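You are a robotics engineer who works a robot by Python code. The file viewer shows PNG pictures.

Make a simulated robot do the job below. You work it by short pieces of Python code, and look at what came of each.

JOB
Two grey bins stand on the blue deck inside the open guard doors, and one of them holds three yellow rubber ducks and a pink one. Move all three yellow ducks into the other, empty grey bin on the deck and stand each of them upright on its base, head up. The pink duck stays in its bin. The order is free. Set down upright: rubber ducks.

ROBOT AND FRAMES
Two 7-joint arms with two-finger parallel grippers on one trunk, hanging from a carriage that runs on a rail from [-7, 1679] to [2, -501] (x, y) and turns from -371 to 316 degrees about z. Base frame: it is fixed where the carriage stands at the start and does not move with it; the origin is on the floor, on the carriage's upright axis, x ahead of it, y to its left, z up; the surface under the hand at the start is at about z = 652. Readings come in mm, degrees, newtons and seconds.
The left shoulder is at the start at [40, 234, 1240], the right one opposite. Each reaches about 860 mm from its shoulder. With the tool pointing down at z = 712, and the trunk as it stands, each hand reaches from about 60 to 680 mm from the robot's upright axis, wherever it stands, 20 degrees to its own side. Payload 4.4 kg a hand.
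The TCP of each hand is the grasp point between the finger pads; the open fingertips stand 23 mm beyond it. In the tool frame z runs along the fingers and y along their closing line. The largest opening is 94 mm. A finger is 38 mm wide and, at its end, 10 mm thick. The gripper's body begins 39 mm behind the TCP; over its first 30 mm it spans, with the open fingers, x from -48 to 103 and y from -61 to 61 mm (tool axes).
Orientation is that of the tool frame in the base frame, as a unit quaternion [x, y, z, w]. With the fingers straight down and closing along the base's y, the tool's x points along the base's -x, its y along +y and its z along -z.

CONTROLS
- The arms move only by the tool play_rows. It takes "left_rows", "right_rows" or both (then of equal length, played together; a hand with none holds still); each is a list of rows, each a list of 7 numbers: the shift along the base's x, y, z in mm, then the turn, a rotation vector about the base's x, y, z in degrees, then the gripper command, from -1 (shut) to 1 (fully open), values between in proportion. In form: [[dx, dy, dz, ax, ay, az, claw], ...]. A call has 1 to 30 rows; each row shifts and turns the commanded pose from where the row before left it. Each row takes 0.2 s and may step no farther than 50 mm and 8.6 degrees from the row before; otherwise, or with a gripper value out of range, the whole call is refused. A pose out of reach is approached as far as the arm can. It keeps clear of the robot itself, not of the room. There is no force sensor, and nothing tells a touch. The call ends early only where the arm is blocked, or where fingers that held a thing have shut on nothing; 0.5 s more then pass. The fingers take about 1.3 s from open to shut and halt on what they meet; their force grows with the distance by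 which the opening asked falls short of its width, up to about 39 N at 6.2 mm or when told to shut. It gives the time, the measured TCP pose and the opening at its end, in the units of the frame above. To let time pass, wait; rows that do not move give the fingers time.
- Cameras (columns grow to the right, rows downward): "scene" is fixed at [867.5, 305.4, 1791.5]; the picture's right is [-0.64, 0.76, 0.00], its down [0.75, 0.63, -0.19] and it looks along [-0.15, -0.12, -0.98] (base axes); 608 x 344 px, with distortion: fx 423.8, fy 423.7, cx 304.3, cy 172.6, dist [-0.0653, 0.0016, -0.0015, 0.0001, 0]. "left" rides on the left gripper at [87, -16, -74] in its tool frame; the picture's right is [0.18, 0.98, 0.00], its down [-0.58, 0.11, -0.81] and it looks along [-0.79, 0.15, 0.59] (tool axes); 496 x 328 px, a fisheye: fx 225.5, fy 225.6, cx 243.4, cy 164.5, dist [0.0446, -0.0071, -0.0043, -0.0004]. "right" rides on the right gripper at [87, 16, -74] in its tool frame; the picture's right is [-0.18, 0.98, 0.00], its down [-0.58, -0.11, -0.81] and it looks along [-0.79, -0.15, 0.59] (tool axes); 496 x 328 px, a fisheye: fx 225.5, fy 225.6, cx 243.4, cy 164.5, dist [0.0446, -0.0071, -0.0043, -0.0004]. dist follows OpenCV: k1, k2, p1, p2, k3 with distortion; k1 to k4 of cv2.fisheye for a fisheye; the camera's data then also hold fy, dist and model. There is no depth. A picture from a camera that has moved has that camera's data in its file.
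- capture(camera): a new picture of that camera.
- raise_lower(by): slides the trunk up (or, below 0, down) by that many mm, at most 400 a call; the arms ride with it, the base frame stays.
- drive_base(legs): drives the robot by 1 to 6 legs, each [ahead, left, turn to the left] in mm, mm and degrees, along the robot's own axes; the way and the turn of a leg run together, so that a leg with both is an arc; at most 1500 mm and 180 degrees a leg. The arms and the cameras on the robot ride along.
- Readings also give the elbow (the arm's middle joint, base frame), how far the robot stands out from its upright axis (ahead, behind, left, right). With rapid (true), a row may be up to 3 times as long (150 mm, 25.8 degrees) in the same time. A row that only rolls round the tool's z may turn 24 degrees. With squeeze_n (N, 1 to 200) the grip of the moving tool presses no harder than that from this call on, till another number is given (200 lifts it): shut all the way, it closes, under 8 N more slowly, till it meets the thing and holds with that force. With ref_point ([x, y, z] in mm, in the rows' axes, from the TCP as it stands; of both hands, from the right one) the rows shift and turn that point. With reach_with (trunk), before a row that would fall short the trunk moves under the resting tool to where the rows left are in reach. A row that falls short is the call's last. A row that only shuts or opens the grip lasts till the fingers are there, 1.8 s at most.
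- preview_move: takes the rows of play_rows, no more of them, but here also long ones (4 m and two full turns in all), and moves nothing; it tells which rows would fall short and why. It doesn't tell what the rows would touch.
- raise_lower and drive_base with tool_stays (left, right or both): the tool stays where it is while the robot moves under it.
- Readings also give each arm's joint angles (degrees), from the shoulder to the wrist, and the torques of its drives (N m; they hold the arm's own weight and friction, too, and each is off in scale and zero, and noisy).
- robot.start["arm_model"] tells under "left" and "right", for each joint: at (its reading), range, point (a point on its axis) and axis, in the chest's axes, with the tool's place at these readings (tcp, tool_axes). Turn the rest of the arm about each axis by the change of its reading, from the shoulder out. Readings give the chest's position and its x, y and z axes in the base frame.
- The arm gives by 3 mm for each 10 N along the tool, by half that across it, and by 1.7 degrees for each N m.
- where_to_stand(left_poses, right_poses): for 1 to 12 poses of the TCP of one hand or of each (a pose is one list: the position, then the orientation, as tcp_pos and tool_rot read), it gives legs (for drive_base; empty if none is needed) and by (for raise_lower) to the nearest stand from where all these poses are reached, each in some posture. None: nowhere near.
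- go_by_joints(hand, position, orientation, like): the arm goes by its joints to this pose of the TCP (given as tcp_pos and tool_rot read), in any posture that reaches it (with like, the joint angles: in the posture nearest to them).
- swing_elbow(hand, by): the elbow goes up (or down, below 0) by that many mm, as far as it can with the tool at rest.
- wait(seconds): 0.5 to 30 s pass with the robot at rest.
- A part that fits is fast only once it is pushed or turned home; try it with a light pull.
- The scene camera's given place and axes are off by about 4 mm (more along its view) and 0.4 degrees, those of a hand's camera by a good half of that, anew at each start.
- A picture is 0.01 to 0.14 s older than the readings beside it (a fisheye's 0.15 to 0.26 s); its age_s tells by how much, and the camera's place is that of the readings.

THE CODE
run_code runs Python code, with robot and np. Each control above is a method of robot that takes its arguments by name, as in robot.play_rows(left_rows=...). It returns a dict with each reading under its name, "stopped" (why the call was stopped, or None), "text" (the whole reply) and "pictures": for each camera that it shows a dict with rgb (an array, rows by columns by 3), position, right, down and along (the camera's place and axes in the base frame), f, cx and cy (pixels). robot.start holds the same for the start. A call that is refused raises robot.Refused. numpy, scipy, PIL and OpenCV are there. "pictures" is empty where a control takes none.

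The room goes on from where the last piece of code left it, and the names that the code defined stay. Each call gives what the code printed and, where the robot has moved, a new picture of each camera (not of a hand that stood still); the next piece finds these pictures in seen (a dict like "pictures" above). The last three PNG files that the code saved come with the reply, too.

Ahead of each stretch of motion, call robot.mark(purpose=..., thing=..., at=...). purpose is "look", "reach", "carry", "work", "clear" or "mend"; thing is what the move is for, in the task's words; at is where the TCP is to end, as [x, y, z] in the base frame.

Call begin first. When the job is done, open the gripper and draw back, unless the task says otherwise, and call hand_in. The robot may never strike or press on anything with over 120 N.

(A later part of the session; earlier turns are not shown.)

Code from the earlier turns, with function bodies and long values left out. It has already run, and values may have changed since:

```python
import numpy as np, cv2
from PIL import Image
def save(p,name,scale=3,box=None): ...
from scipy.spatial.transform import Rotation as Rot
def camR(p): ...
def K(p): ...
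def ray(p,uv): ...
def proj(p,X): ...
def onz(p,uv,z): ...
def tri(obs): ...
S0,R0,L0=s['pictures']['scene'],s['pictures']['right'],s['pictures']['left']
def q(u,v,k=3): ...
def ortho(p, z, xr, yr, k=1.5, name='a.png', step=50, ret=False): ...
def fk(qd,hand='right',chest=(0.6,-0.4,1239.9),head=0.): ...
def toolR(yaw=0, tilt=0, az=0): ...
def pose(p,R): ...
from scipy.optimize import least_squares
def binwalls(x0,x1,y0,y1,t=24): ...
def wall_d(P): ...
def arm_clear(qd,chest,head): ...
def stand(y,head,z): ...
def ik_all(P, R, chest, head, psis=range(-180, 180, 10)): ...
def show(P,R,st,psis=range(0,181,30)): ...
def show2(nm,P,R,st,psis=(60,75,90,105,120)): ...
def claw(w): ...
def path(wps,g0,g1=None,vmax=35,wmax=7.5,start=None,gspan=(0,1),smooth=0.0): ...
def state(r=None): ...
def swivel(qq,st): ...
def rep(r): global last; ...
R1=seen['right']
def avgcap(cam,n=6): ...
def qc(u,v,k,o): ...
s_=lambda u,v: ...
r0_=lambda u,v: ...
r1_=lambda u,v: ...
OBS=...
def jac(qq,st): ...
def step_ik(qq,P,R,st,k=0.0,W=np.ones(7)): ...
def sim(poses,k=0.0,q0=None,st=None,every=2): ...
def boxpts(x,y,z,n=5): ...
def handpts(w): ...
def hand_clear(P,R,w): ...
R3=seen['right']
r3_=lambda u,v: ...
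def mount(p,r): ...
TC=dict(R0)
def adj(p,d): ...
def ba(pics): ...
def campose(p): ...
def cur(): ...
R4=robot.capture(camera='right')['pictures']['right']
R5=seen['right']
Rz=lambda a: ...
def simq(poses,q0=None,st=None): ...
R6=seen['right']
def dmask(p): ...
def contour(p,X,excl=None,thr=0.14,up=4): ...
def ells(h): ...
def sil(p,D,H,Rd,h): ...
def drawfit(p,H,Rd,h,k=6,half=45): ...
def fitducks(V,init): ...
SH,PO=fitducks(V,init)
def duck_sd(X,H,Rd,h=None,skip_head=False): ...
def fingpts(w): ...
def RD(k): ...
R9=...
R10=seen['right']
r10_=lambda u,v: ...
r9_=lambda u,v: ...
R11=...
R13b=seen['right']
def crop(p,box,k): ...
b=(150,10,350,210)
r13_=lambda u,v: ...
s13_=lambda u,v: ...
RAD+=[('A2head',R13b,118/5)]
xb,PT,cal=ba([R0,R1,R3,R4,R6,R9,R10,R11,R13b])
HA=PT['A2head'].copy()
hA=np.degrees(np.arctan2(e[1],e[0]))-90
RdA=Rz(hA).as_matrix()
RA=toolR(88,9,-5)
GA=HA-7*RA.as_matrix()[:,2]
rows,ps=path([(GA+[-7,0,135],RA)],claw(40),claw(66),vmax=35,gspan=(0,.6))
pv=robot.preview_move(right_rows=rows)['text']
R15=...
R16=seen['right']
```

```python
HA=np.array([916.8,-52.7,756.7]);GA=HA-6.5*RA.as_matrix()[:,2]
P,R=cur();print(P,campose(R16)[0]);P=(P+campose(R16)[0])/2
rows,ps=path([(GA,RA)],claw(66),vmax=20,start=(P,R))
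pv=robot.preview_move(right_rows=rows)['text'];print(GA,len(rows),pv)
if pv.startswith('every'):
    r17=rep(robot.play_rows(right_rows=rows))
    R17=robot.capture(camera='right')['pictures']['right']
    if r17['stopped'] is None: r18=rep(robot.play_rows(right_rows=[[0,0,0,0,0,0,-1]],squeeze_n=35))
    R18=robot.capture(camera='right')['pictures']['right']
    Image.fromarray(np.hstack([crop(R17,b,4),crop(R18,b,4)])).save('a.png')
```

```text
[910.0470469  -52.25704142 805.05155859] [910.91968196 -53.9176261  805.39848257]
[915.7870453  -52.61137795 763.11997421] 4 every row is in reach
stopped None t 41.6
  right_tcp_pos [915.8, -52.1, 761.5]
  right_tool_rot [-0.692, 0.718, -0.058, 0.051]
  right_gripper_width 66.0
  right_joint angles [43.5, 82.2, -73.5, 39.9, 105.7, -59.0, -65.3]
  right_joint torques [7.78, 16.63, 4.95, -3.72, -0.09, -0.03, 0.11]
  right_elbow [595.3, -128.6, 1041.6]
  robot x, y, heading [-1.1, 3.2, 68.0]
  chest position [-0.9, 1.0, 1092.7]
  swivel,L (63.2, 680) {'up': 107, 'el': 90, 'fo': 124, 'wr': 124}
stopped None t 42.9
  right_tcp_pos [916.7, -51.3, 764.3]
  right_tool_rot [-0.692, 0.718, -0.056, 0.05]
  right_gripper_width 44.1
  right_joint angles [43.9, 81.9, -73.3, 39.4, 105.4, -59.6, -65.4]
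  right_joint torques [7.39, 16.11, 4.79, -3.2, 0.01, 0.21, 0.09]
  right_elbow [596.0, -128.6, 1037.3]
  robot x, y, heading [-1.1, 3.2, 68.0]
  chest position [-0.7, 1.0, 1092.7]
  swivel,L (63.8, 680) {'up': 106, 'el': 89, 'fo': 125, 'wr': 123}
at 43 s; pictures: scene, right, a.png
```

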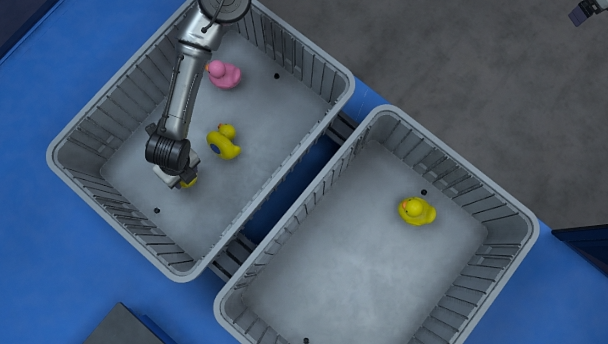

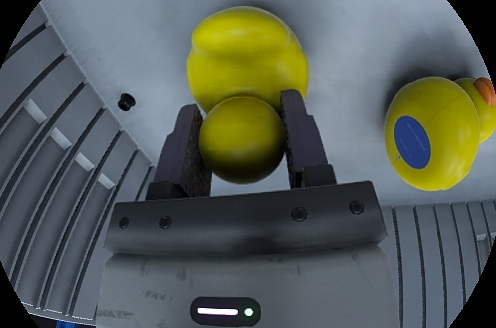

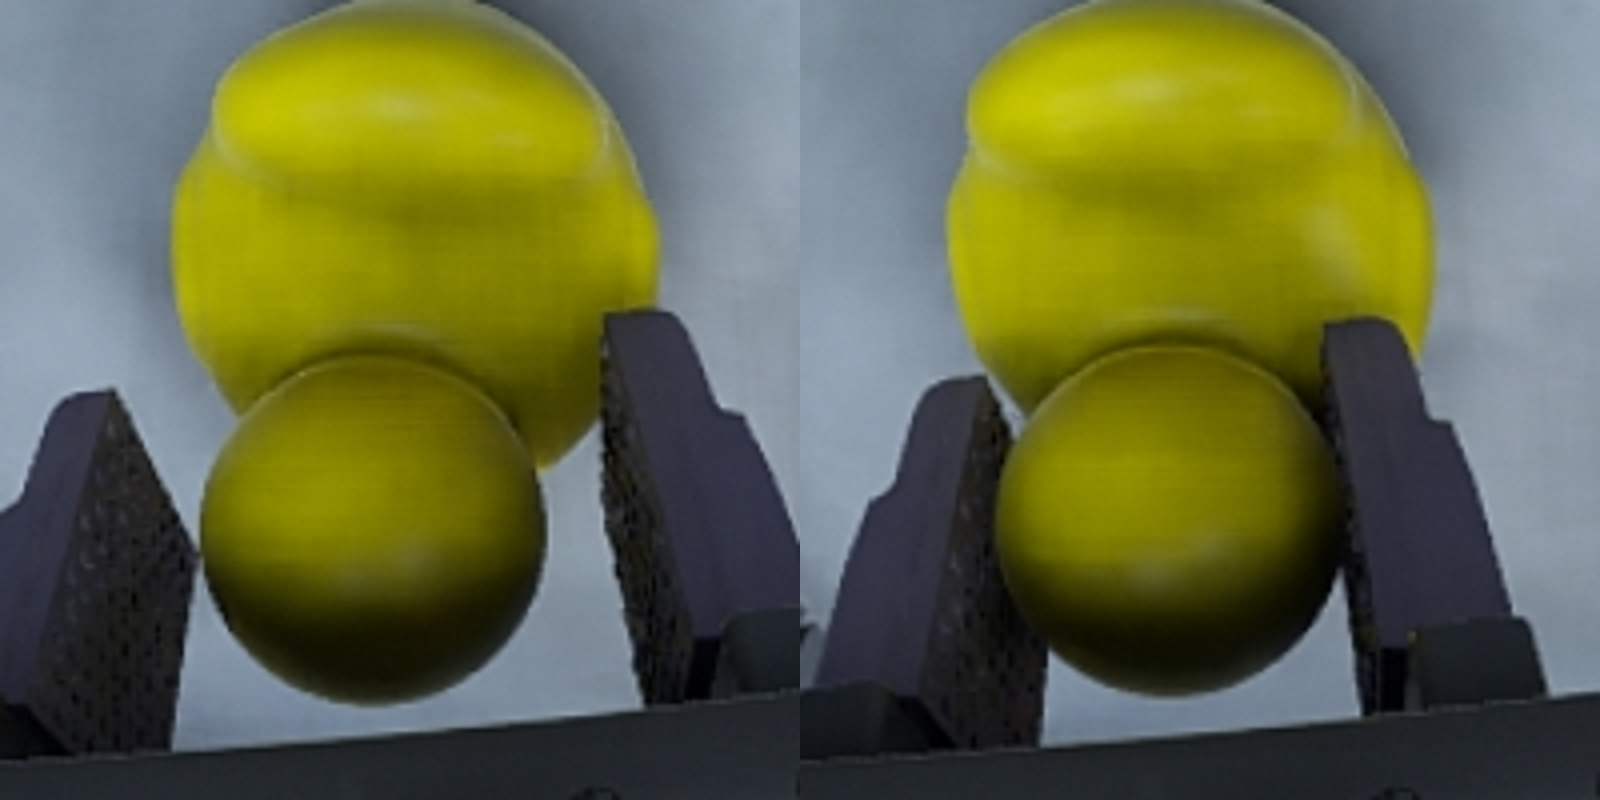

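```python
Pg,Rg=cur();ZA=(Pg[2]+campose(R18)[0][2])/2;print(Pg,campose(R18)[0],campose(R17)[0])
PA=np.array([712,378,ZA])
robot.mark(purpose='carry',thing='yellow duck to the other grey bin',at=PA.round(0).tolist())
rows,ps=path([(Pg+[-6,0,45],Rg)],-1,vmax=22)
r19=rep(robot.play_rows(right_rows=rows))
R19=robot.capture(camera='right')['pictures']['right']
def mdiff(p1,p2,box=(170,0,330,200)):
    m=[(dmask(p)>0.14)[box[1]:box[3],box[0]:box[2]] for p in (p1,p2)];return (m[0]^m[1]).sum(),m[0].sum(),[np.argwhere(x).mean(0).round(2) for x in m]
print(mdiff(R18,R19),mdiff(R5,R6))
b=(150,0,350,200)
Image.fromarray(np.hstack([crop(R18,b,4),crop(R19,b,4)])).save('a.png')
```

```text
[915.68725786 -50.91042562 763.93565551] [916.16933327 -51.76604384 764.32638848] [915.59515861 -51.01744466 764.00184866]
stopped None t 44.2
  right_tcp_pos [910.2, -53.1, 807.0]
  right_tool_rot [-0.691, 0.718, -0.057, 0.051]
  right_gripper_width 44.1
  right_joint angles [45.6, 88.1, -71.5, 48.6, 101.9, -62.3, -60.5]
  right_joint torques [7.51, 16.49, 6.45, -3.85, 0.04, -0.06, 0.07]
  right_elbow [591.9, -159.2, 1072.6]
  robot x, y, heading [-1.1, 3.2, 68.0]
  chest position [-1.1, 0.9, 1092.7]
  swivel,L (66.3, 664) {'up': 130, 'el': 115, 'fo': 136, 'wr': 140}
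(np.int64(190), np.int64(14837), [array([88.04, 73.08]), array([88.19, 73.22])]) (np.int64(617), np.int64(10202), [array([113.03,  73.39]), array([113.06,  73.07])])
at 44 s; pictures: scene, right, a.png
```

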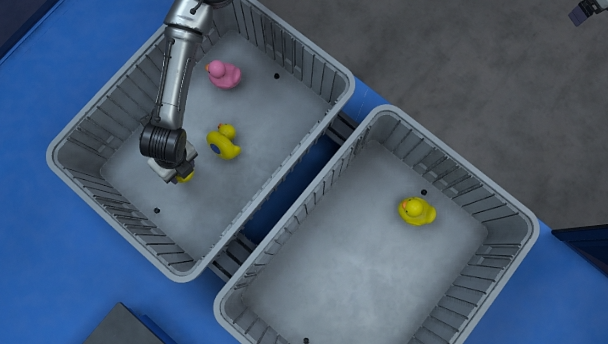

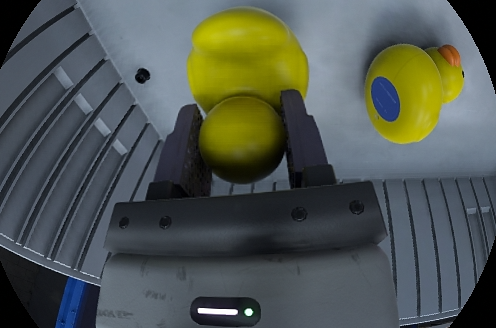

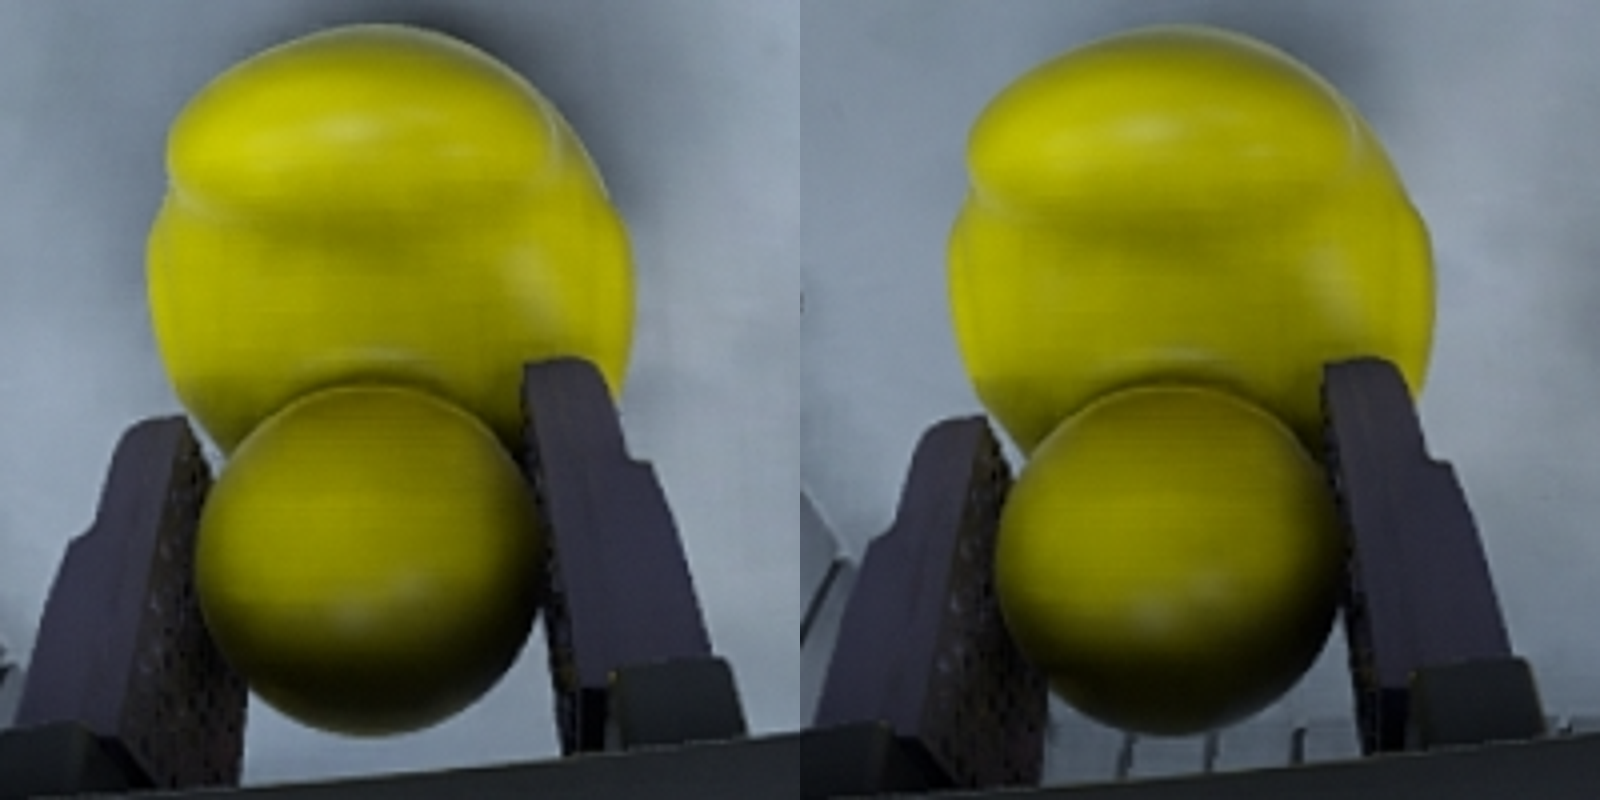

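```python
def fingmask(w,grow=5):
    m=np.zeros((328,496),np.uint8);c=adj(TC,xb[6:12])
    for sg in (1,-1):
        u=proj(c,boxpts((-19,20),(sg*w/2,sg*(w/2+14)),(-40,23),4));cv2.fillConvexPoly(m,cv2.convexHull(u.round().astype(np.int32)),1)
    cv2.fillConvexPoly(m,np.array([[100,202],[385,179],[400,328],[90,328]],np.int32),1)
    return cv2.dilate(m,np.ones((grow,grow),np.uint8))>0
def exf(w):
    m=fingmask(w);return lambda c:m[np.clip(c[:,1].round().astype(int),0,327),np.clip(c[:,0].round().astype(int),0,495)]|(c[:,1]<2)|(np.hypot(c[:,0]-243.4,c[:,1]-164.5)>252)|(c[:,0]>492)
def inhand(p,w,H0,Rd0,name='a.png'):
    c=adj(TC,xb[6:12]);c['rgb']=p['rgb'];D=ray(c,contour(c,H0+Rd0.apply([-10,0,-30]),exf(w)))
    f=lambda x:np.r_[(sil(c,D,H0+x[:3],(Rot.from_rotvec(np.radians(x[3:]))*Rd0).as_matrix(),SH)-.3)/.6,x[:3]/[4,1.5,4],x[3:]/15]
    o=least_squares(f,np.zeros(6),loss='soft_l1');H=H0+o.x[:3];Rd=Rot.from_rotvec(np.radians(o.x[3:]))*Rd0
    Image.fromarray(drawfit(c,H,Rd.as_matrix(),SH,half=120)).resize((900,900)).save(name);print('in hand: head',H.round(1),'turn',o.x[3:].round(1),'cost',round(o.cost,1),len(D));return H,Rd
H17,Rh17=inhand(R17,66,Rg.inv().apply(HA-Pg),Rg.inv()*Rz(hA),'b.png')
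Hh,Rh=inhand(R19,44,Rg.inv().apply(HA-Pg),Rg.inv()*Rz(hA))
print((Rg*Rh17).as_euler('ZYX',degrees=True),(Rg*Rh).as_euler('ZYX',degrees=True))
r20=rep(robot.raise_lower(by=140))
if r20['stopped'] is None:
    st=state();qm=simq(path([((885,-10,990),Rg),((800,185,1005),Rz(15)*Rg)],0,vmax=45)[1])[0];res=[]
    for x in range(690,781,15):
      for y in range(340,430,15):
        for a in (0,20,40,60):
            P=np.array([x,y,ZA]);R=Rz(a)*Rg
            if np.linalg.norm(P-162*R.as_matrix()[:,2]-[232,-51,st[0][2]])>686: continue
            q2,m,er=simq([(P+[0,0,200],R),(P+[0,0,100],R),(P,R)],qm,st)
            sw,L=swivel(q2,st);h=min(v[0] for v in hand_clear(P,R,64).values())
            if er<1: res.append((min(m,h),x,y,a,round(m),h,sw,L))
    for r in sorted(res,reverse=True)[:14]: print(r[1:])
```

```text
in hand: head [ 0.9 -0.8  7.1] turn [ 0.2 -1.3  2.3] cost 32.3 83
in hand: head [ 1.5 -2.   9.1] turn [ 1.3 -0.  -2.5] cost 28.7 61
[76.06344892 -1.61160174  0.06418791] [80.61209927  0.15244457 -1.31566646]
stopped None t 46.5
  right_tcp_pos [908.9, -52.0, 946.3]
  right_tool_rot [-0.692, 0.718, -0.057, 0.051]
  right_gripper_width 44.1
  right_joint angles [46.8, 88.0, -72.6, 48.6, 101.9, -62.3, -60.6]
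  right_joint torques [8.07, 17.34, 6.95, -3.32, -0.07, -0.04, 0.07]
  right_elbow [591.4, -154.1, 1210.5]
  robot x, y, heading [-1.1, 3.2, 68.0]
  chest position [0.1, -0.1, 1231.1]
  swivel,L (66.4, 664) {'up': 268, 'el': 248, 'fo': 231, 'wr': 219}
(690, 385, 60, 25, 37, 97.3, 681)
(705, 370, 60, 20, 22, 96.5, 682)
(690, 385, 40, 27, 19, 97.6, 681)
(690, 370, 60, 18, 22, 95.4, 672)
(690, 385, 20, 30, 15, 98.4, 683)
(720, 355, 60, 15, 7, 95.7, 684)
(705, 355, 60, 14, 7, 94.4, 673)
(690, 355, 60, 13, 7, 93.5, 663)
(690, 370, 0, 27, 5, 97.6, 679)
(705, 370, 40, 22, 4, 96.7, 682)
(690, 370, 40, 20, 4, 95.7, 672)
(705, 370, 20, 26, 0, 97.4, 684)
(690, 370, 20, 24, 0, 96.5, 674)
(720, 340, 60, 8, -7, 93.5, 675)
at 46 s; pictures: scene, right, left, b.png, a.png
```

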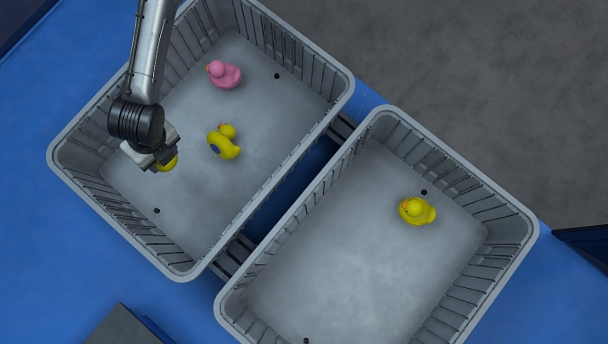

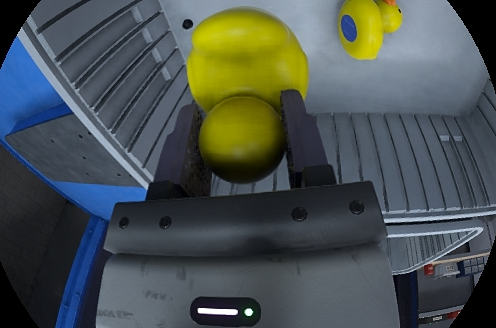

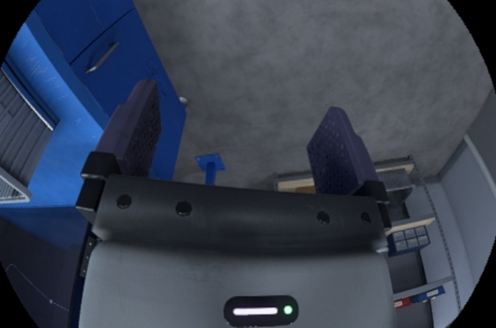

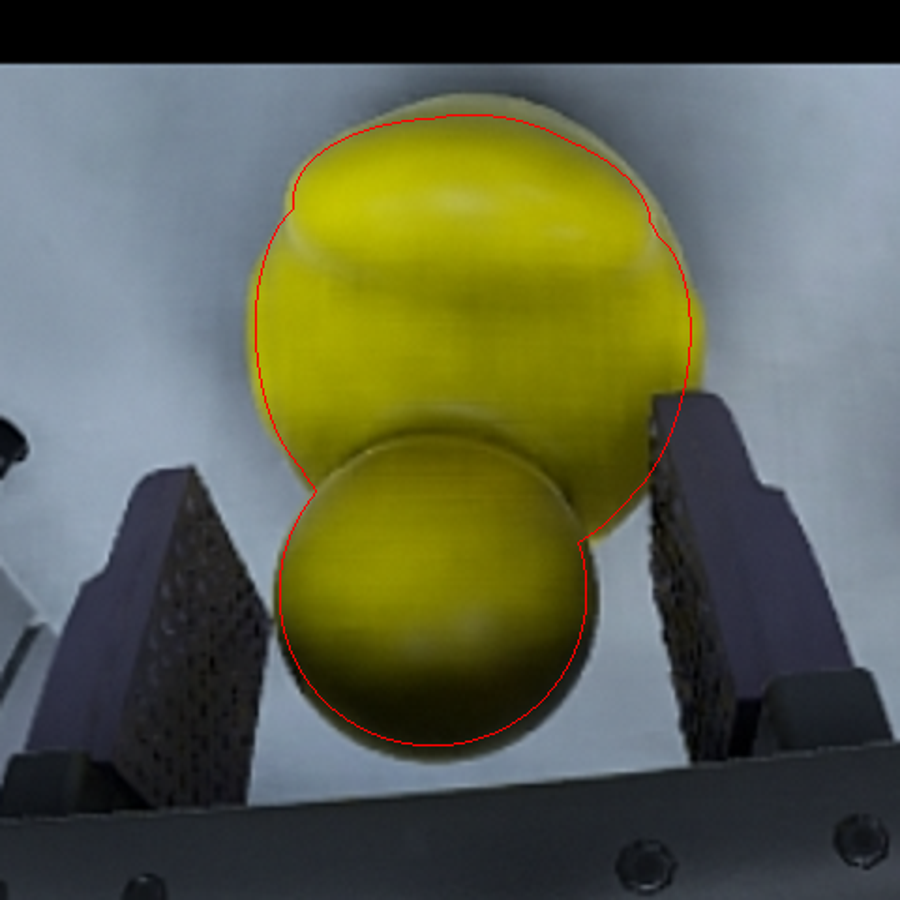

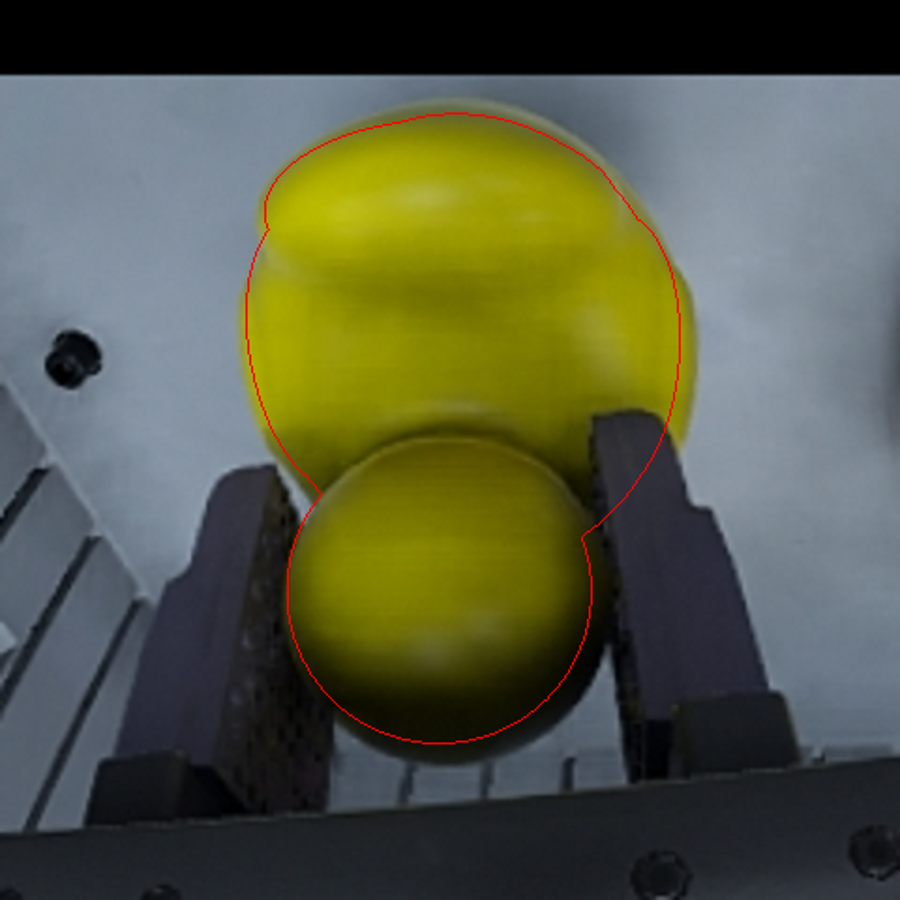

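```python
R20=seen['right']
PA=np.array([707,370,ZA]);RAp=Rz(66)*Rg
rows,ps=path([((875,25,995),Rz(12)*Rg),((800,185,1008),Rz(34)*Rg),((730,325,975),Rz(56)*Rg),((709,366,865),RAp),(PA+[0,0,20],RAp)],-1,vmax=42)
duckA=Rh.apply(boxpts((-60,30),(-35,35),(-56,0)))+Hh
cl=[(min(v[0] for v in hand_clear(P,R,44).values()),int(wall_d(R.apply(duckA)+P).min())) for P,R in ps];print(cl)
o=simq(ps+[(PA,RAp)]);print(o,swivel(o[0],state()))
pv=robot.preview_move(right_rows=rows+[[0,0,-20,0,0,0,-1]])['text'];print(len(rows),pv)
if pv.startswith('every') and np.min(cl)>20 and o[1]>10:
    r21=rep(robot.play_rows(right_rows=rows))
```

```text
[(135, 122), (145, 124), (124, 97), (101, 65), (86, 42), (78, 40), (79, 42), (80, 42), (77, 39), (70, 33), (63, 23), (65, 19), (67, 38), (59, 51), (43, 59), (29, 61), (30, 62), (30, 63)]
(array([ 53.30317702,  40.08122161, -66.86615132,  36.74734814,  74.65074135, -58.47443411, -91.7518956 ]), np.float64(19.84104750994237), np.float64(1.8260810070624996e-12)) (96.2, 684)
18 every row is in reach
at 46 s; pictures: scene
```

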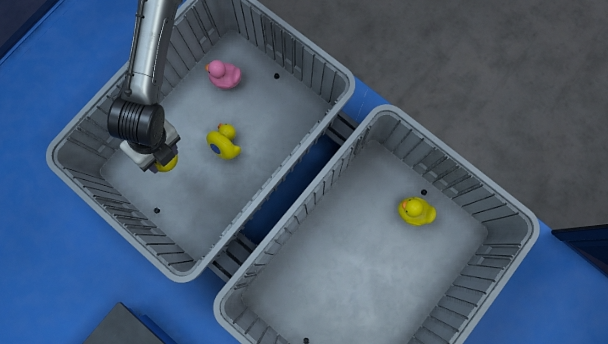

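```python
rows,ps=path([((875,25,995),Rz(12)*Rg),((800,190,1012),Rz(34)*Rg),((728,332,982),Rz(56)*Rg),((709,367,865),RAp),(PA+[0,0,20],RAp)],-1,vmax=42)
cl=[(min(v[0] for v in hand_clear(P,R,44).values()),int(wall_d(R.apply(duckA)+P).min())) for P,R in ps];print(np.min(cl,0))
if np.min(cl)>20:
    r21=rep(robot.play_rows(right_rows=rows))
    R21=robot.capture(camera='right')['pictures']['right'];print(mdiff(R19,R21))
```

```text
[29 28]
stopped None t 50.6
  right_tcp_pos [707.0, 369.1, 784.5]
  right_tool_rot [0.971, -0.225, 0.021, -0.074]
  right_gripper_width 44.1
  right_joint angles [52.4, 42.5, -63.0, 42.3, 71.1, -61.5, -89.2]
  right_joint torques [20.06, 8.01, 6.21, 0.82, 0.13, 0.08, 0.03]
  right_elbow [537.4, 88.3, 1065.2]
  robot x, y, heading [-1.1, 3.2, 68.0]
  chest position [0.7, 0.0, 1233.2]
  swivel,L (99.1, 676) {'up': 125, 'el': 97, 'fo': 33, 'wr': 52}
(np.int64(1488), np.int64(14887), [array([88.19, 73.22]), array([95.51, 73.4 ])])
at 51 s; pictures: scene, right
```

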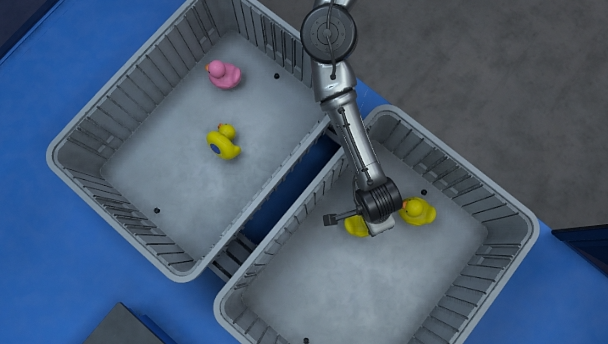

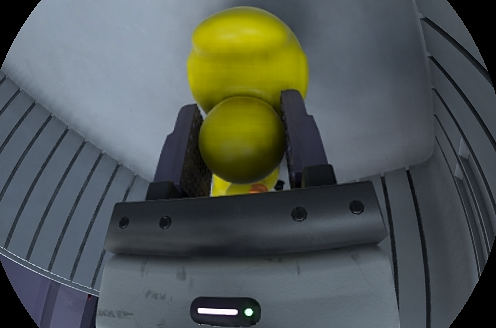

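```python
P,R=cur();print(P,campose(R21)[0]);P=(P+campose(R21)[0])/2
rows,ps=path([((P[0],P[1],ZA-0.3),RAp)],-1,vmax=14,start=(P,R))
r22=rep(robot.play_rows(right_rows=rows))
robot.mark(purpose='clear',thing='yellow duck',at=[703,362,870])
r23=rep(robot.play_rows(right_rows=[[0,0,0,0,0,0,claw(66)]]))
```

```text
[707.66331116 369.25311556 784.83864584] [706.92124874 368.99250054 785.58147771]
stopped None t 51.7
  right_tcp_pos [707.7, 370.1, 764.5]
  right_tool_rot [0.971, -0.226, 0.021, -0.072]
  right_gripper_width 44.1
  right_joint angles [51.9, 39.5, -62.5, 36.4, 71.5, -59.4, -92.4]
  right_joint torques [20.47, 7.49, 5.38, 0.71, 0.03, 0.24, 0.04]
  right_elbow [526.5, 99.0, 1056.0]
  robot x, y, heading [-1.1, 3.2, 68.0]
  chest position [0.8, 0.0, 1233.3]
  swivel,L (99.8, 685) {'up': 116, 'el': 87, 'fo': 18, 'wr': 45}
stopped None t 52.7
  right_tcp_pos [707.5, 369.9, 762.9]
  right_tool_rot [0.971, -0.226, 0.021, -0.072]
  right_gripper_width 66.1
  right_joint angles [52.0, 39.3, -62.5, 36.0, 71.5, -59.3, -92.5]
  right_joint torques [20.18, 7.9, 5.77, 1.21, 0.13, 0.08, 0.04]
  right_elbow [525.5, 103.0, 1055.1]
  robot x, y, heading [-1.1, 3.2, 68.0]
  chest position [0.8, 0.1, 1233.2]
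  swivel,L (99.9, 685) {'up': 116, 'el': 87, 'fo': 18, 'wr': 46}
at 53 s; pictures: scene, right
```

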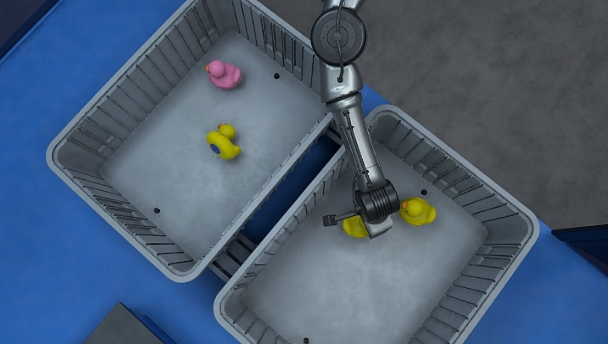

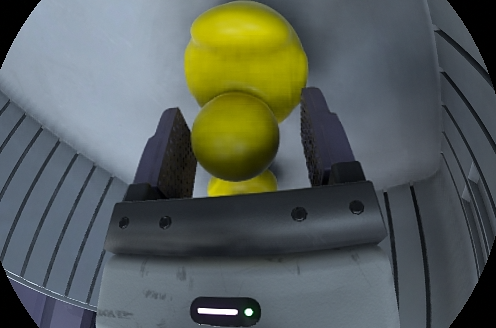

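```python
R23=seen['right'];R23b=robot.capture(camera='right')['pictures']['right']
Image.fromarray(np.hstack([crop(R21,b,3),crop(R23,b,3),crop(R23b,b,3)])).save('b.png')
r16_=lambda u,v:(R16,qc(u,v,5,(120,0)))
OBS['A2head']+=[r16_(632,485),(R15,q(783,121))];RAD+=[('A2head',R16,173/5)]
OBS['Beye']+=[r16_(1730,386),(R15,q(1253,83))]
OBS['bolt']+=[r16_(113,385),(R15,q(530,114))]
xb,PT,cal=ba([R0,R1,R3,R4,R6,R9,R10,R11,R13b,R15,R16])
contour.__defaults__=(None,0.08,4)
V={'C':[(R1,None),(R3,None),(R4,exf(64))],'B':[(S0,None),(R0,None),(R1,None),(R9,exf(66)),(R15,None),(R16,None),(R19,None),(R20,exf(44))],'A':[(S0,None),(R9,None),(R10,None),(R11,exf(66))]}
init={'C':np.r_[PT['Chead'],-45,0,0],'B':np.r_[PT['Bhead'],-94,-12,112],'A':np.r_[PT['Ahead'],82,0,0]}
SH0=dict(SH);SH,PO=fitducks(V,init)
def lowest(H,Rd):
    return [round(float((H+Rd@np.array(c))[2]-np.linalg.norm((Rd@E)[2]*np.array(a))),1) for c,a,E in ells(SH)]
for k in PO: print(k,lowest(PO[k][:3],RD(k)))
print(RD('B').round(3))
```

```text
cost 114.1 dof 99 scene [-0.99  2.36 12.48 -0.45 -0.11  0.14] hand [ 0.03 -0.3  -1.07 -0.05  0.23 -0.11] rad,tip [22.5 18.3]
Bhead [763.8 -46.8 728.6] [1.  0.7 1.5]
Beye [751.4 -59.7 738.5] [0.6 0.6 0.8]
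Chead [767.   86.1 756.9] [0.5 0.7 0.8]
Ceye [768.1  65.1 765.4] [0.5 0.6 0.7]
Abeak [925.6 -77.2 757.5] [1.2 0.8 1.5]
bolt [1032.1  -54.9  704.6] [0.8 0.6 1.3]
Phead [ 658.2 -170.8  758.6] [0.7 0.8 1. ]
Ceye2 [788.5  85.3 765.5] [0.5 1.1 1.2]
Ahead [ 922.2 -100.2  757.2] [0.5 0.6 1. ]
bolt2 [557.5 439.8 707.6] [1.4 2.3 2.9]
bolt3 [558.8 -57.6 706.3] [1.5 0.9 1.5]
Peye [ 678.4 -177.6  765.1] [1.4 0.9 2.1]
Aeye1 [938.8 -86.9 767. ] [0.6 0.7 1.6]
Aeye2 [910.1 -82.9 766. ] [0.5 0.6 1.2]
A2head [916.5 -53.  758.3] [0.5 0.7 1.1]
{'r': np.float64(22.2), 'bx': np.float64(-14.3), 'bz': np.float64(-37.4), 'ba': np.float64(43.2), 'bb': np.float64(34.5), 'bc': np.float64(22.0), 'tx': np.float64(-45.3), 'tz': np.float64(-24.3), 'ta': np.float64(12.7), 'tb': np.float64(23.0), 'tc': np.float64(20.2), 'tt': np.float64(-36.3), 'wx': np.float64(-15.5), 'wy': np.float64(23.6), 'wz': np.float64(-34.3), 'wa': np.float64(24.9), 'wb': np.float64(11.9), 'wc': np.float64(10.1), 'kx': np.float64(19.0), 'kz': np.float64(2.4), 'ka': np.float64(10.1), 'kb': np.float64(10.7), 'kc': np.float64(4.2), 'lx': np.float64(17.7), 'lz': np.float64(-3.8)} 0.3844636715823355 274.8297880259372
{'C': array([767.6,  86.2, 756.2, -44.7,   0.2,  -0.3]), 'B': array([765.7, -47. , 726.5, -95. , -12.8, 114. ]), 'A': array([922.6, -99.6, 756.4,  82.3,  -0. ,   0.2])}
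C [734.0, 696.9, 714.1, 711.7, 712.0, 754.4, 749.0]
B [704.2, 704.8, 703.6, 745.1, 703.1, 719.8, 723.0]
A [734.1, 697.0, 714.2, 712.1, 711.9, 754.7, 749.2]
[[-0.085 -0.388 -0.918]
 [-0.971  0.237 -0.01 ]
 [ 0.222  0.891 -0.397]]
at 53 s; pictures: b.png, a.png
```

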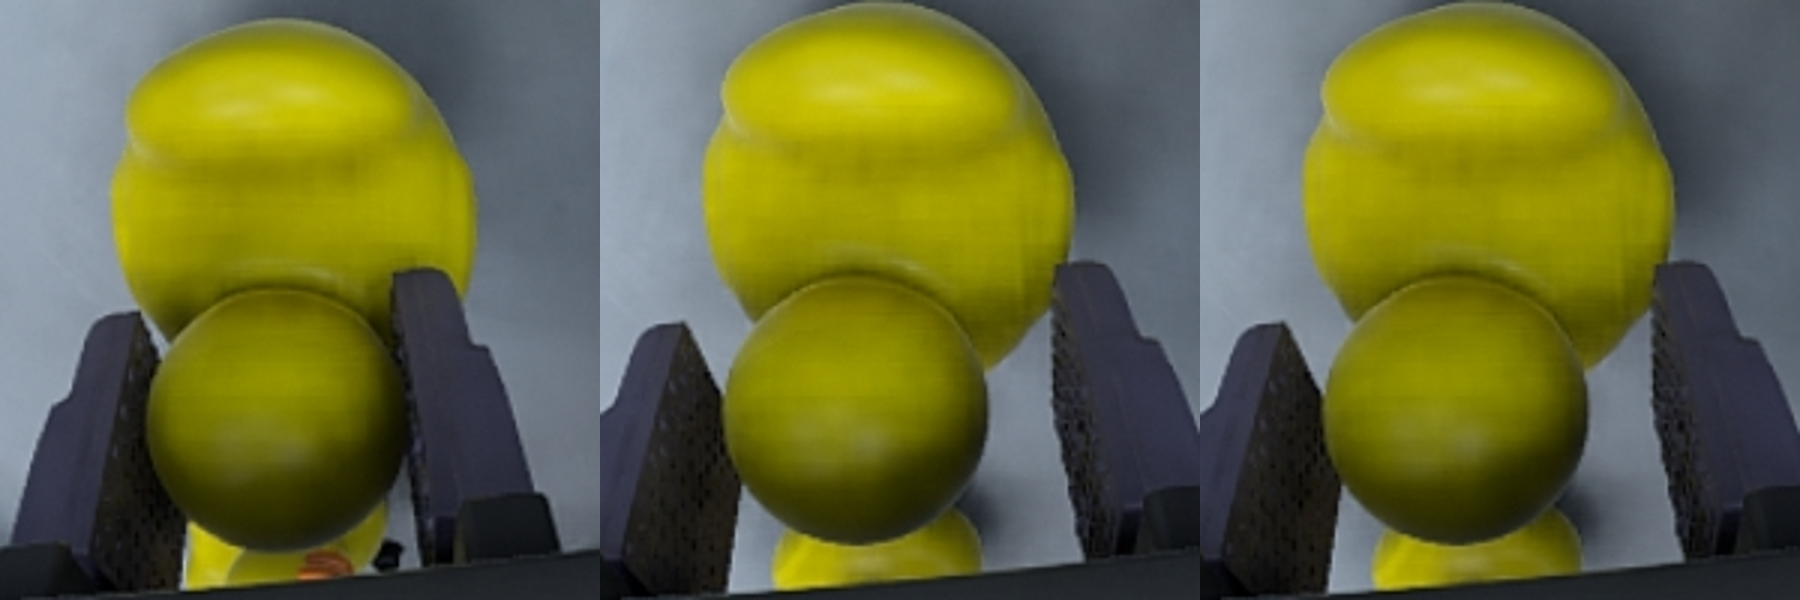

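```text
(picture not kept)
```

```python
HB=PO['B'][:3].copy();RdB=RD('B');FB=HB[2]-22.3
def support(H,Rd,i,n):
    c,a,E=ells(SH)[i];M=Rd@E*np.array(a);v=M.T@n;return H+Rd@np.array(c)+M@v/np.linalg.norm(v)
def graspB(a,yaw,psi,hx,hz,H=None,Rd=None):
    H=HB if H is None else H;Rd=RdB if Rd is None else Rd
    R=toolR(yaw,a,yaw)*Rot.from_euler('z',psi,degrees=True);T=R.as_matrix();n=T[:,1]
    cb=support(H,Rd,0,n);cf=min([support(H,Rd,i,-n) for i in (5,6)],key=lambda x:x@n)
    w=(cb-cf)@n;G=H-hx*T[:,0]-hz*T[:,2]+n*(((cb+cf)/2-H)@n)
    return G,R,w,T.T@(cb-G),T.T@(cf-G)
def evalB(*x):
    G,R,w,cb,cf=graspB(*x);X=np.r_[R.apply(fingpts(w)),R.apply(fingpts(w+10))]+G
    m=min(23-cb[2],23-cf[2],18.5-abs(cb[0]),18.5-abs(cf[0]))
    return m,X[:,2].min()-FB,duck_sd(X,HB,RdB,skip_head=True).min(),np.degrees(np.arctan(np.hypot(*(cb-cf)[[0,2]])/w)),w,(R.apply(handpts(w)['cam'])+G)[:,2].min()-FB
for a in (20,25,30,35,40,45):
    best=[]
    for yaw in (-8,-4,0,4,8):
      for psi in (-6,0,6):
        for hx in np.arange(-8,8.1,1):
          for hz in np.arange(8,20,1):
            e=evalB(a,yaw,psi,hx,hz)
            if e[1]>1.5 and e[2]>0.5: best.append((e[0],yaw,psi,hx,hz,np.round(e,1)));break
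    best.sort(key=lambda x:-x[0]+0.15*x[5][3])
    for x in best[:3]: print(a,[float(v) for v in x[1:5]],x[5])
```

```text
20 [8.0, -6.0, -1.0, 10.0] [13.   2.1  1.4  6.8 49.4 55.4]
20 [8.0, -6.0, -2.0, 10.0] [13.   1.8  2.3  6.8 49.4 55.1]
20 [4.0, 0.0, -5.0, 10.0] [13.   2.   0.6  6.9 50.6 53.9]
25 [8.0, -6.0, -1.0, 11.0] [12.   1.6  0.7  6.6 49.5 46.1]
25 [8.0, 0.0, -4.0, 11.0] [12.   1.9  0.6  8.6 50.1 44.6]
25 [8.0, -6.0, -2.0, 12.0] [11.   2.1  1.8  6.6 49.5 46.6]
30 [8.0, -6.0, -1.0, 13.0] [10.   2.   0.7  6.4 49.5 37.5]
30 [8.0, 0.0, -5.0, 13.0] [10.   1.9  1.5  8.6 50.1 35.2]
30 [8.0, 0.0, -4.0, 13.0] [10.   2.4  0.7  8.6 50.1 35.7]
35 [8.0, -6.0, -1.0, 14.0] [ 9.   1.6  1.   6.2 49.6 27.7]
35 [8.0, 0.0, -4.0, 14.0] [ 9.   2.   1.   8.6 50.1 25.6]
35 [8.0, -6.0, -2.0, 15.0] [ 8.   1.8  2.3  6.2 49.6 27.9]
40 [8.0, 0.0, -3.0, 15.0] [ 8.   2.4  1.1  8.6 50.1 14.5]
40 [8.0, 0.0, -4.0, 15.0] [ 8.   1.7  1.7  8.6 50.1 13.9]
40 [8.0, -6.0, -1.0, 16.0] [ 7.   2.   1.4  6.  49.6 16.7]
45 [8.0, 0.0, -2.0, 15.0] [ 8.   2.1  0.7  8.6 50.1  2. ]
45 [8.0, -6.0, 0.0, 16.0] [ 7.   1.6  0.6  5.8 49.7  4.2]
45 [8.0, 0.0, -3.0, 16.0] [ 7.   2.1  2.   8.6 50.1  2. ]
at 53 s; pictures: none, as the robot has not moved
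```

```python
ZF=701.;ZR=899.
XB=(28,7,-4,-2.5,12.3)
print(np.round(evalB(*XB),1));GB,RB,wB,cb,cf=graspB(*XB);print(GB,wB,cb,cf)
TB=RB.as_matrix();preB=GB-55*TB[:,2]+7*TB[:,0]
P,R=cur()
rowsB,psB=path([((703,362,860),Rz(-8)*R),((708,270,965),toolR(118,12,40)),((718,70,965),toolR(62,20,15)),((728,-35,880),toolR(22,26,8)),(preB,RB)],claw(66),claw(63),vmax=45,wmax=8.3)
print(len(rowsB),[(min(v[0] for v in hand_clear(P,R,66).values())) for P,R in psB])
q3=sim(psB+[(GB,RB)],every=3)
def upright(R,Rh,az,res=0):
    # tool orientation that stands the duck up, fingers pointing to azimuth az
    u=(R*Rh).apply([0,0,1]);ax=np.cross(u,[0,0,1]);ang=np.arctan2(np.linalg.norm(ax),u[2])
    R2=Rot.from_rotvec(ax/np.linalg.norm(ax)*(ang-np.radians(res)))*R;z=R2.apply([0,0,1])
    return Rz(az-np.degrees(np.arctan2(z[1],z[0])))*R2
RhB=RB.inv()*Rot.from_matrix(RdB);HhB=RB.inv().apply(HB-GB)
duckB=RhB.apply(boxpts((-60,30),(-35,35),(-57,22)))+HhB
for az in (0,15):
    RBp=upright(RB,RhB,az,2);print(RBp.as_matrix().round(2))
    top=np.array([850,-20+az*2,1000.])
    rw,pp=path([(GB+[-3,0,60],RB),((775,-45,880),toolR(55,40,5)),((815,-35,960),toolR(120,62,5)),(top,RBp)],-1,start=(GB,RB),vmax=45,wmax=8.3)
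    print(len(rw),np.min([(min(v[0] for v in hand_clear(P,R,50).values()),int(wall_d(R.apply(duckB)+P).min())) for P,R in pp],0))
    q4=sim(pp,q0=q3,every=4)
    PB=np.array([885,530+az*2,761.]);st=stand(550,68,1233)
    q5=sim(path([(PB,RBp)],0,start=(top+[0,550,0],RBp),vmax=45)[1],q0=q4,st=st,every=3);print(arm_clear(q5,*st),hand_clear(PB,RBp,66),fk(q5,chest=st[0],head=68)[2][[3,5]].round(0))
```

```text
[10.7  1.8  0.6  9.8 49.8 40.2]
[758.25382499 -50.78603289 736.27317589] 49.839314268541564 [-2.5        24.91965713 12.3       ] [  4.04426523 -24.91965713   6.7741513 ]
22 [29, 23, 31, 47, 34, 28, 33, 34, 35, 31, 30, 34, 39, 51, 64, 78, 84, 70, 65, 64, 63, 63]
2 [703. 362. 859.] [ 54  51 -63  60  69 -70 -72] (98.9, 639) err 0 arm 91
5 [707. 291. 958.] [ 53  68 -58  83  70 -77 -42] (95.9, 565) err 0 arm 161
8 [711. 203. 965.] [ 45  82 -58  97  71 -69 -15] (84.7, 513) err 0 arm 165
11 [715. 116. 965.] [ 39  96 -63 106  70 -58  12] (70.5, 474) err 0 arm 165
14 [721.  38. 957.] [ 38 105 -72 110  65 -47  40] (58.1, 454) err 0 arm 179
17 [727. -23. 901.] [ 39 106 -87 108  50 -37  74] (47.1, 465) err 0 arm 144
20 [727. -54. 796.] [  42   95 -105   97   24  -30  115] (34.7, 512) err 0 arm 78
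22 [758. -51. 736.] [  40   85 -108   81   22  -22  122] (29.1, 572) err 0 arm 102
[[ 0.11  0.02  0.99]
 [ 0.17 -0.98 -0.  ]
 [ 0.98  0.17 -0.11]]
27 [92 90]
3 [760. -49. 841.] [  45   99 -101   97   30  -32   94] (40.5, 511) err 0 arm 114
7 [775. -45. 880.] [ 42 102 -96 101  21 -37  70] (42.4, 495) err 0 arm 124
11 [793. -41. 923.] [ 37 104 -88 104  16 -44  42] (44.0, 484) err 0 arm 142
15 [813. -36. 957.] [ 33 105 -85 104   2 -50  22] (42.8, 481) err 0 arm 146
19 [831. -29. 982.] [ 28 104 -81 103  -8 -60   0] (41.9, 488) err 0 arm 144
23 [844. -23. 996.] [ 24 102 -75 100 -10 -67 -32] (42.9, 498) err 0 arm 146
26 [ 850.  -20. 1000.] [ 22 100 -73  99 -11 -70 -47] (43.6, 505) err 0 arm 140
2 [862. 530. 915.] [ 20  89 -75  86 -15 -69 -43] (42.3, 557) err 0 arm 57
5 [879. 530. 800.] [ 19  71 -77  59 -22 -62 -35] (42.3, 640) err 0 arm 52
7 [885. 530. 761.] [ 19  63 -78  46 -25 -58 -32] (42.8, 669) err 0 arm 52
{'up': np.float64(131.23524735137158), 'el': np.float64(83.46304580608387), 'fo': np.float64(64.05441883884112), 'wr': np.float64(52.054418838841116)} {'fing': (60, 31), 'body': (55, 13), 'neck': (70, 32), 'cam': (95, 146)} [[ 555.  447. 1046.]
 [ 724.  530.  779.]]
[[ 0.06  0.27  0.96]
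 [ 0.2  -0.95  0.26]
 [ 0.98  0.17 -0.11]]
27 [92 90]
3 [761. -49. 842.] [  45   99 -101   97   30  -32   94] (40.6, 510) err 0 arm 115
7 [776. -45. 882.] [ 42 102 -95 101  21 -38  69] (42.5, 494) err 0 arm 125
11 [794. -41. 925.] [ 37 104 -88 104  15 -44  40] (44.0, 484) err 0 arm 143
15 [814. -35. 959.] [ 33 105 -84 104   0 -51  21] (42.6, 482) err 0 arm 145
19 [831. -21. 983.] [ 28 103 -82 102 -14 -59   1] (41.3, 490) err 0 arm 141
23 [844.  -1. 997.] [ 24 102 -77  99 -22 -61 -27] (41.5, 503) err 0 arm 147
26 [ 850.   10. 1000.] [ 22 101 -75  98 -25 -61 -41] (41.9, 509) err 0 arm 149
2 [862. 560. 915.] [ 20  89 -77  85 -30 -61 -36] (40.5, 561) err 0 arm 68
5 [879. 560. 800.] [ 19  71 -79  58 -38 -56 -26] (40.0, 643) err 0 arm 63
7 [885. 560. 761.] [ 19  62 -79  44 -43 -52 -21] (40.2, 673) err 0 arm 63
{'up': np.float64(131.2386705675711), 'el': np.float64(82.939940022071), 'fo': np.float64(75.71166422207045), 'wr': np.float64(63.71166422207045)} {'fing': (29, 31), 'body': (36, 13), 'neck': (68, 32), 'cam': (79, 146)} [[ 554.  446. 1046.]
 [ 730.  518.  779.]]
at 53 s; pictures: none, as the robot has not moved
```

```python
XB=(27,8,-5,-2,12.3)
print(np.round(evalB(*XB),1));GB,RB,wB,cb,cf=graspB(*XB);TB=RB.as_matrix();preB=GB-45*TB[:,2]+6*TB[:,0]
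P,R=cur()
rowsB,psB=path([((703,368,860),Rz(-4)*R),((708,275,975),toolR(120,12,40)),((718,70,972),toolR(62,20,15)),((730,-35,880),toolR(24,26,8)),(preB,RB)],claw(66),claw(62),vmax=45,wmax=8.3,gspan=(.4,.45))
cl=[(min(v[0] for v in hand_clear(P,R,66).values())) for P,R in psB];o=simq(psB);print(min(cl),o)
pv=robot.preview_move(right_rows=rowsB)['text'];print(len(rowsB),pv)
if pv.startswith('every') and min(cl)>20 and o[1]>15 and o[2]<1:
    robot.mark(purpose='reach',thing='yellow duck lying on its side',at=GB.round(0).tolist())
    r24=rep(robot.play_rows(right_rows=rowsB))
```

```text
[10.7  2.   1.2 10.7 49.6 42.6]
28 (array([  41.87700693,   91.5542492 , -106.36377344,   92.28685969,   23.37506379,  -26.31994141,  116.01157036]), np.float64(31.72100020943695), np.float64(4.963638160851638e-13))
22 every row is in reach
stopped None t 58.0
  right_tcp_pos [733.7, -54.2, 773.3]
  right_tool_rot [-0.113, 0.966, 0.008, 0.234]
  right_gripper_width 62.2
  right_joint angles [42.6, 91.5, -107.2, 92.2, 22.7, -26.2, 116.5]
  right_joint torques [4.85, 14.55, 5.11, -1.78, -0.02, -0.35, 0.04]
  right_elbow [579.9, -181.9, 1214.7]
  robot x, y, heading [-1.1, 3.2, 68.0]
  chest position [0.7, 0.6, 1233.2]
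  swivel,L (32.2, 532) {'up': 284, 'el': 251, 'fo': 93, 'wr': 81}
at 58 s; pictures: scene, right
```

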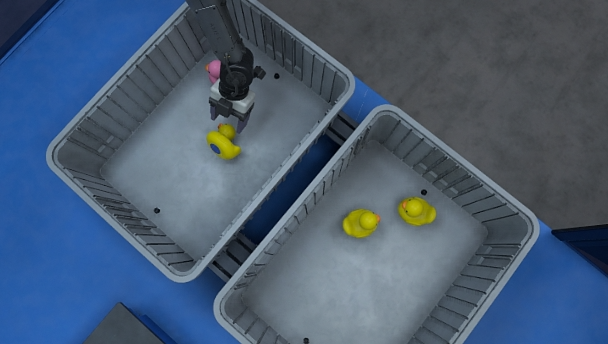

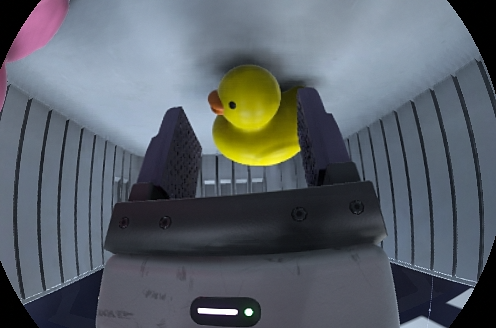

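```python
R24=seen['right'];S24=seen['scene']
save(R24,'a.png',8,(160,50,340,180))
Image.fromarray(drawfit(cal(R24),HB,RdB,SH,half=70)).resize((960,960)).save('b.png')
save(S24,'c.png',8,(180,50,290,170))
print(cur()[0],campose(R24)[0],preB)
```

```text
[733.69136057 -54.26090799 773.44694361] [734.1885377  -53.88350427 774.45750431] [733.51147909 -54.78324132 774.0329129 ]
at 58 s; pictures: a.png, b.png, c.png
```

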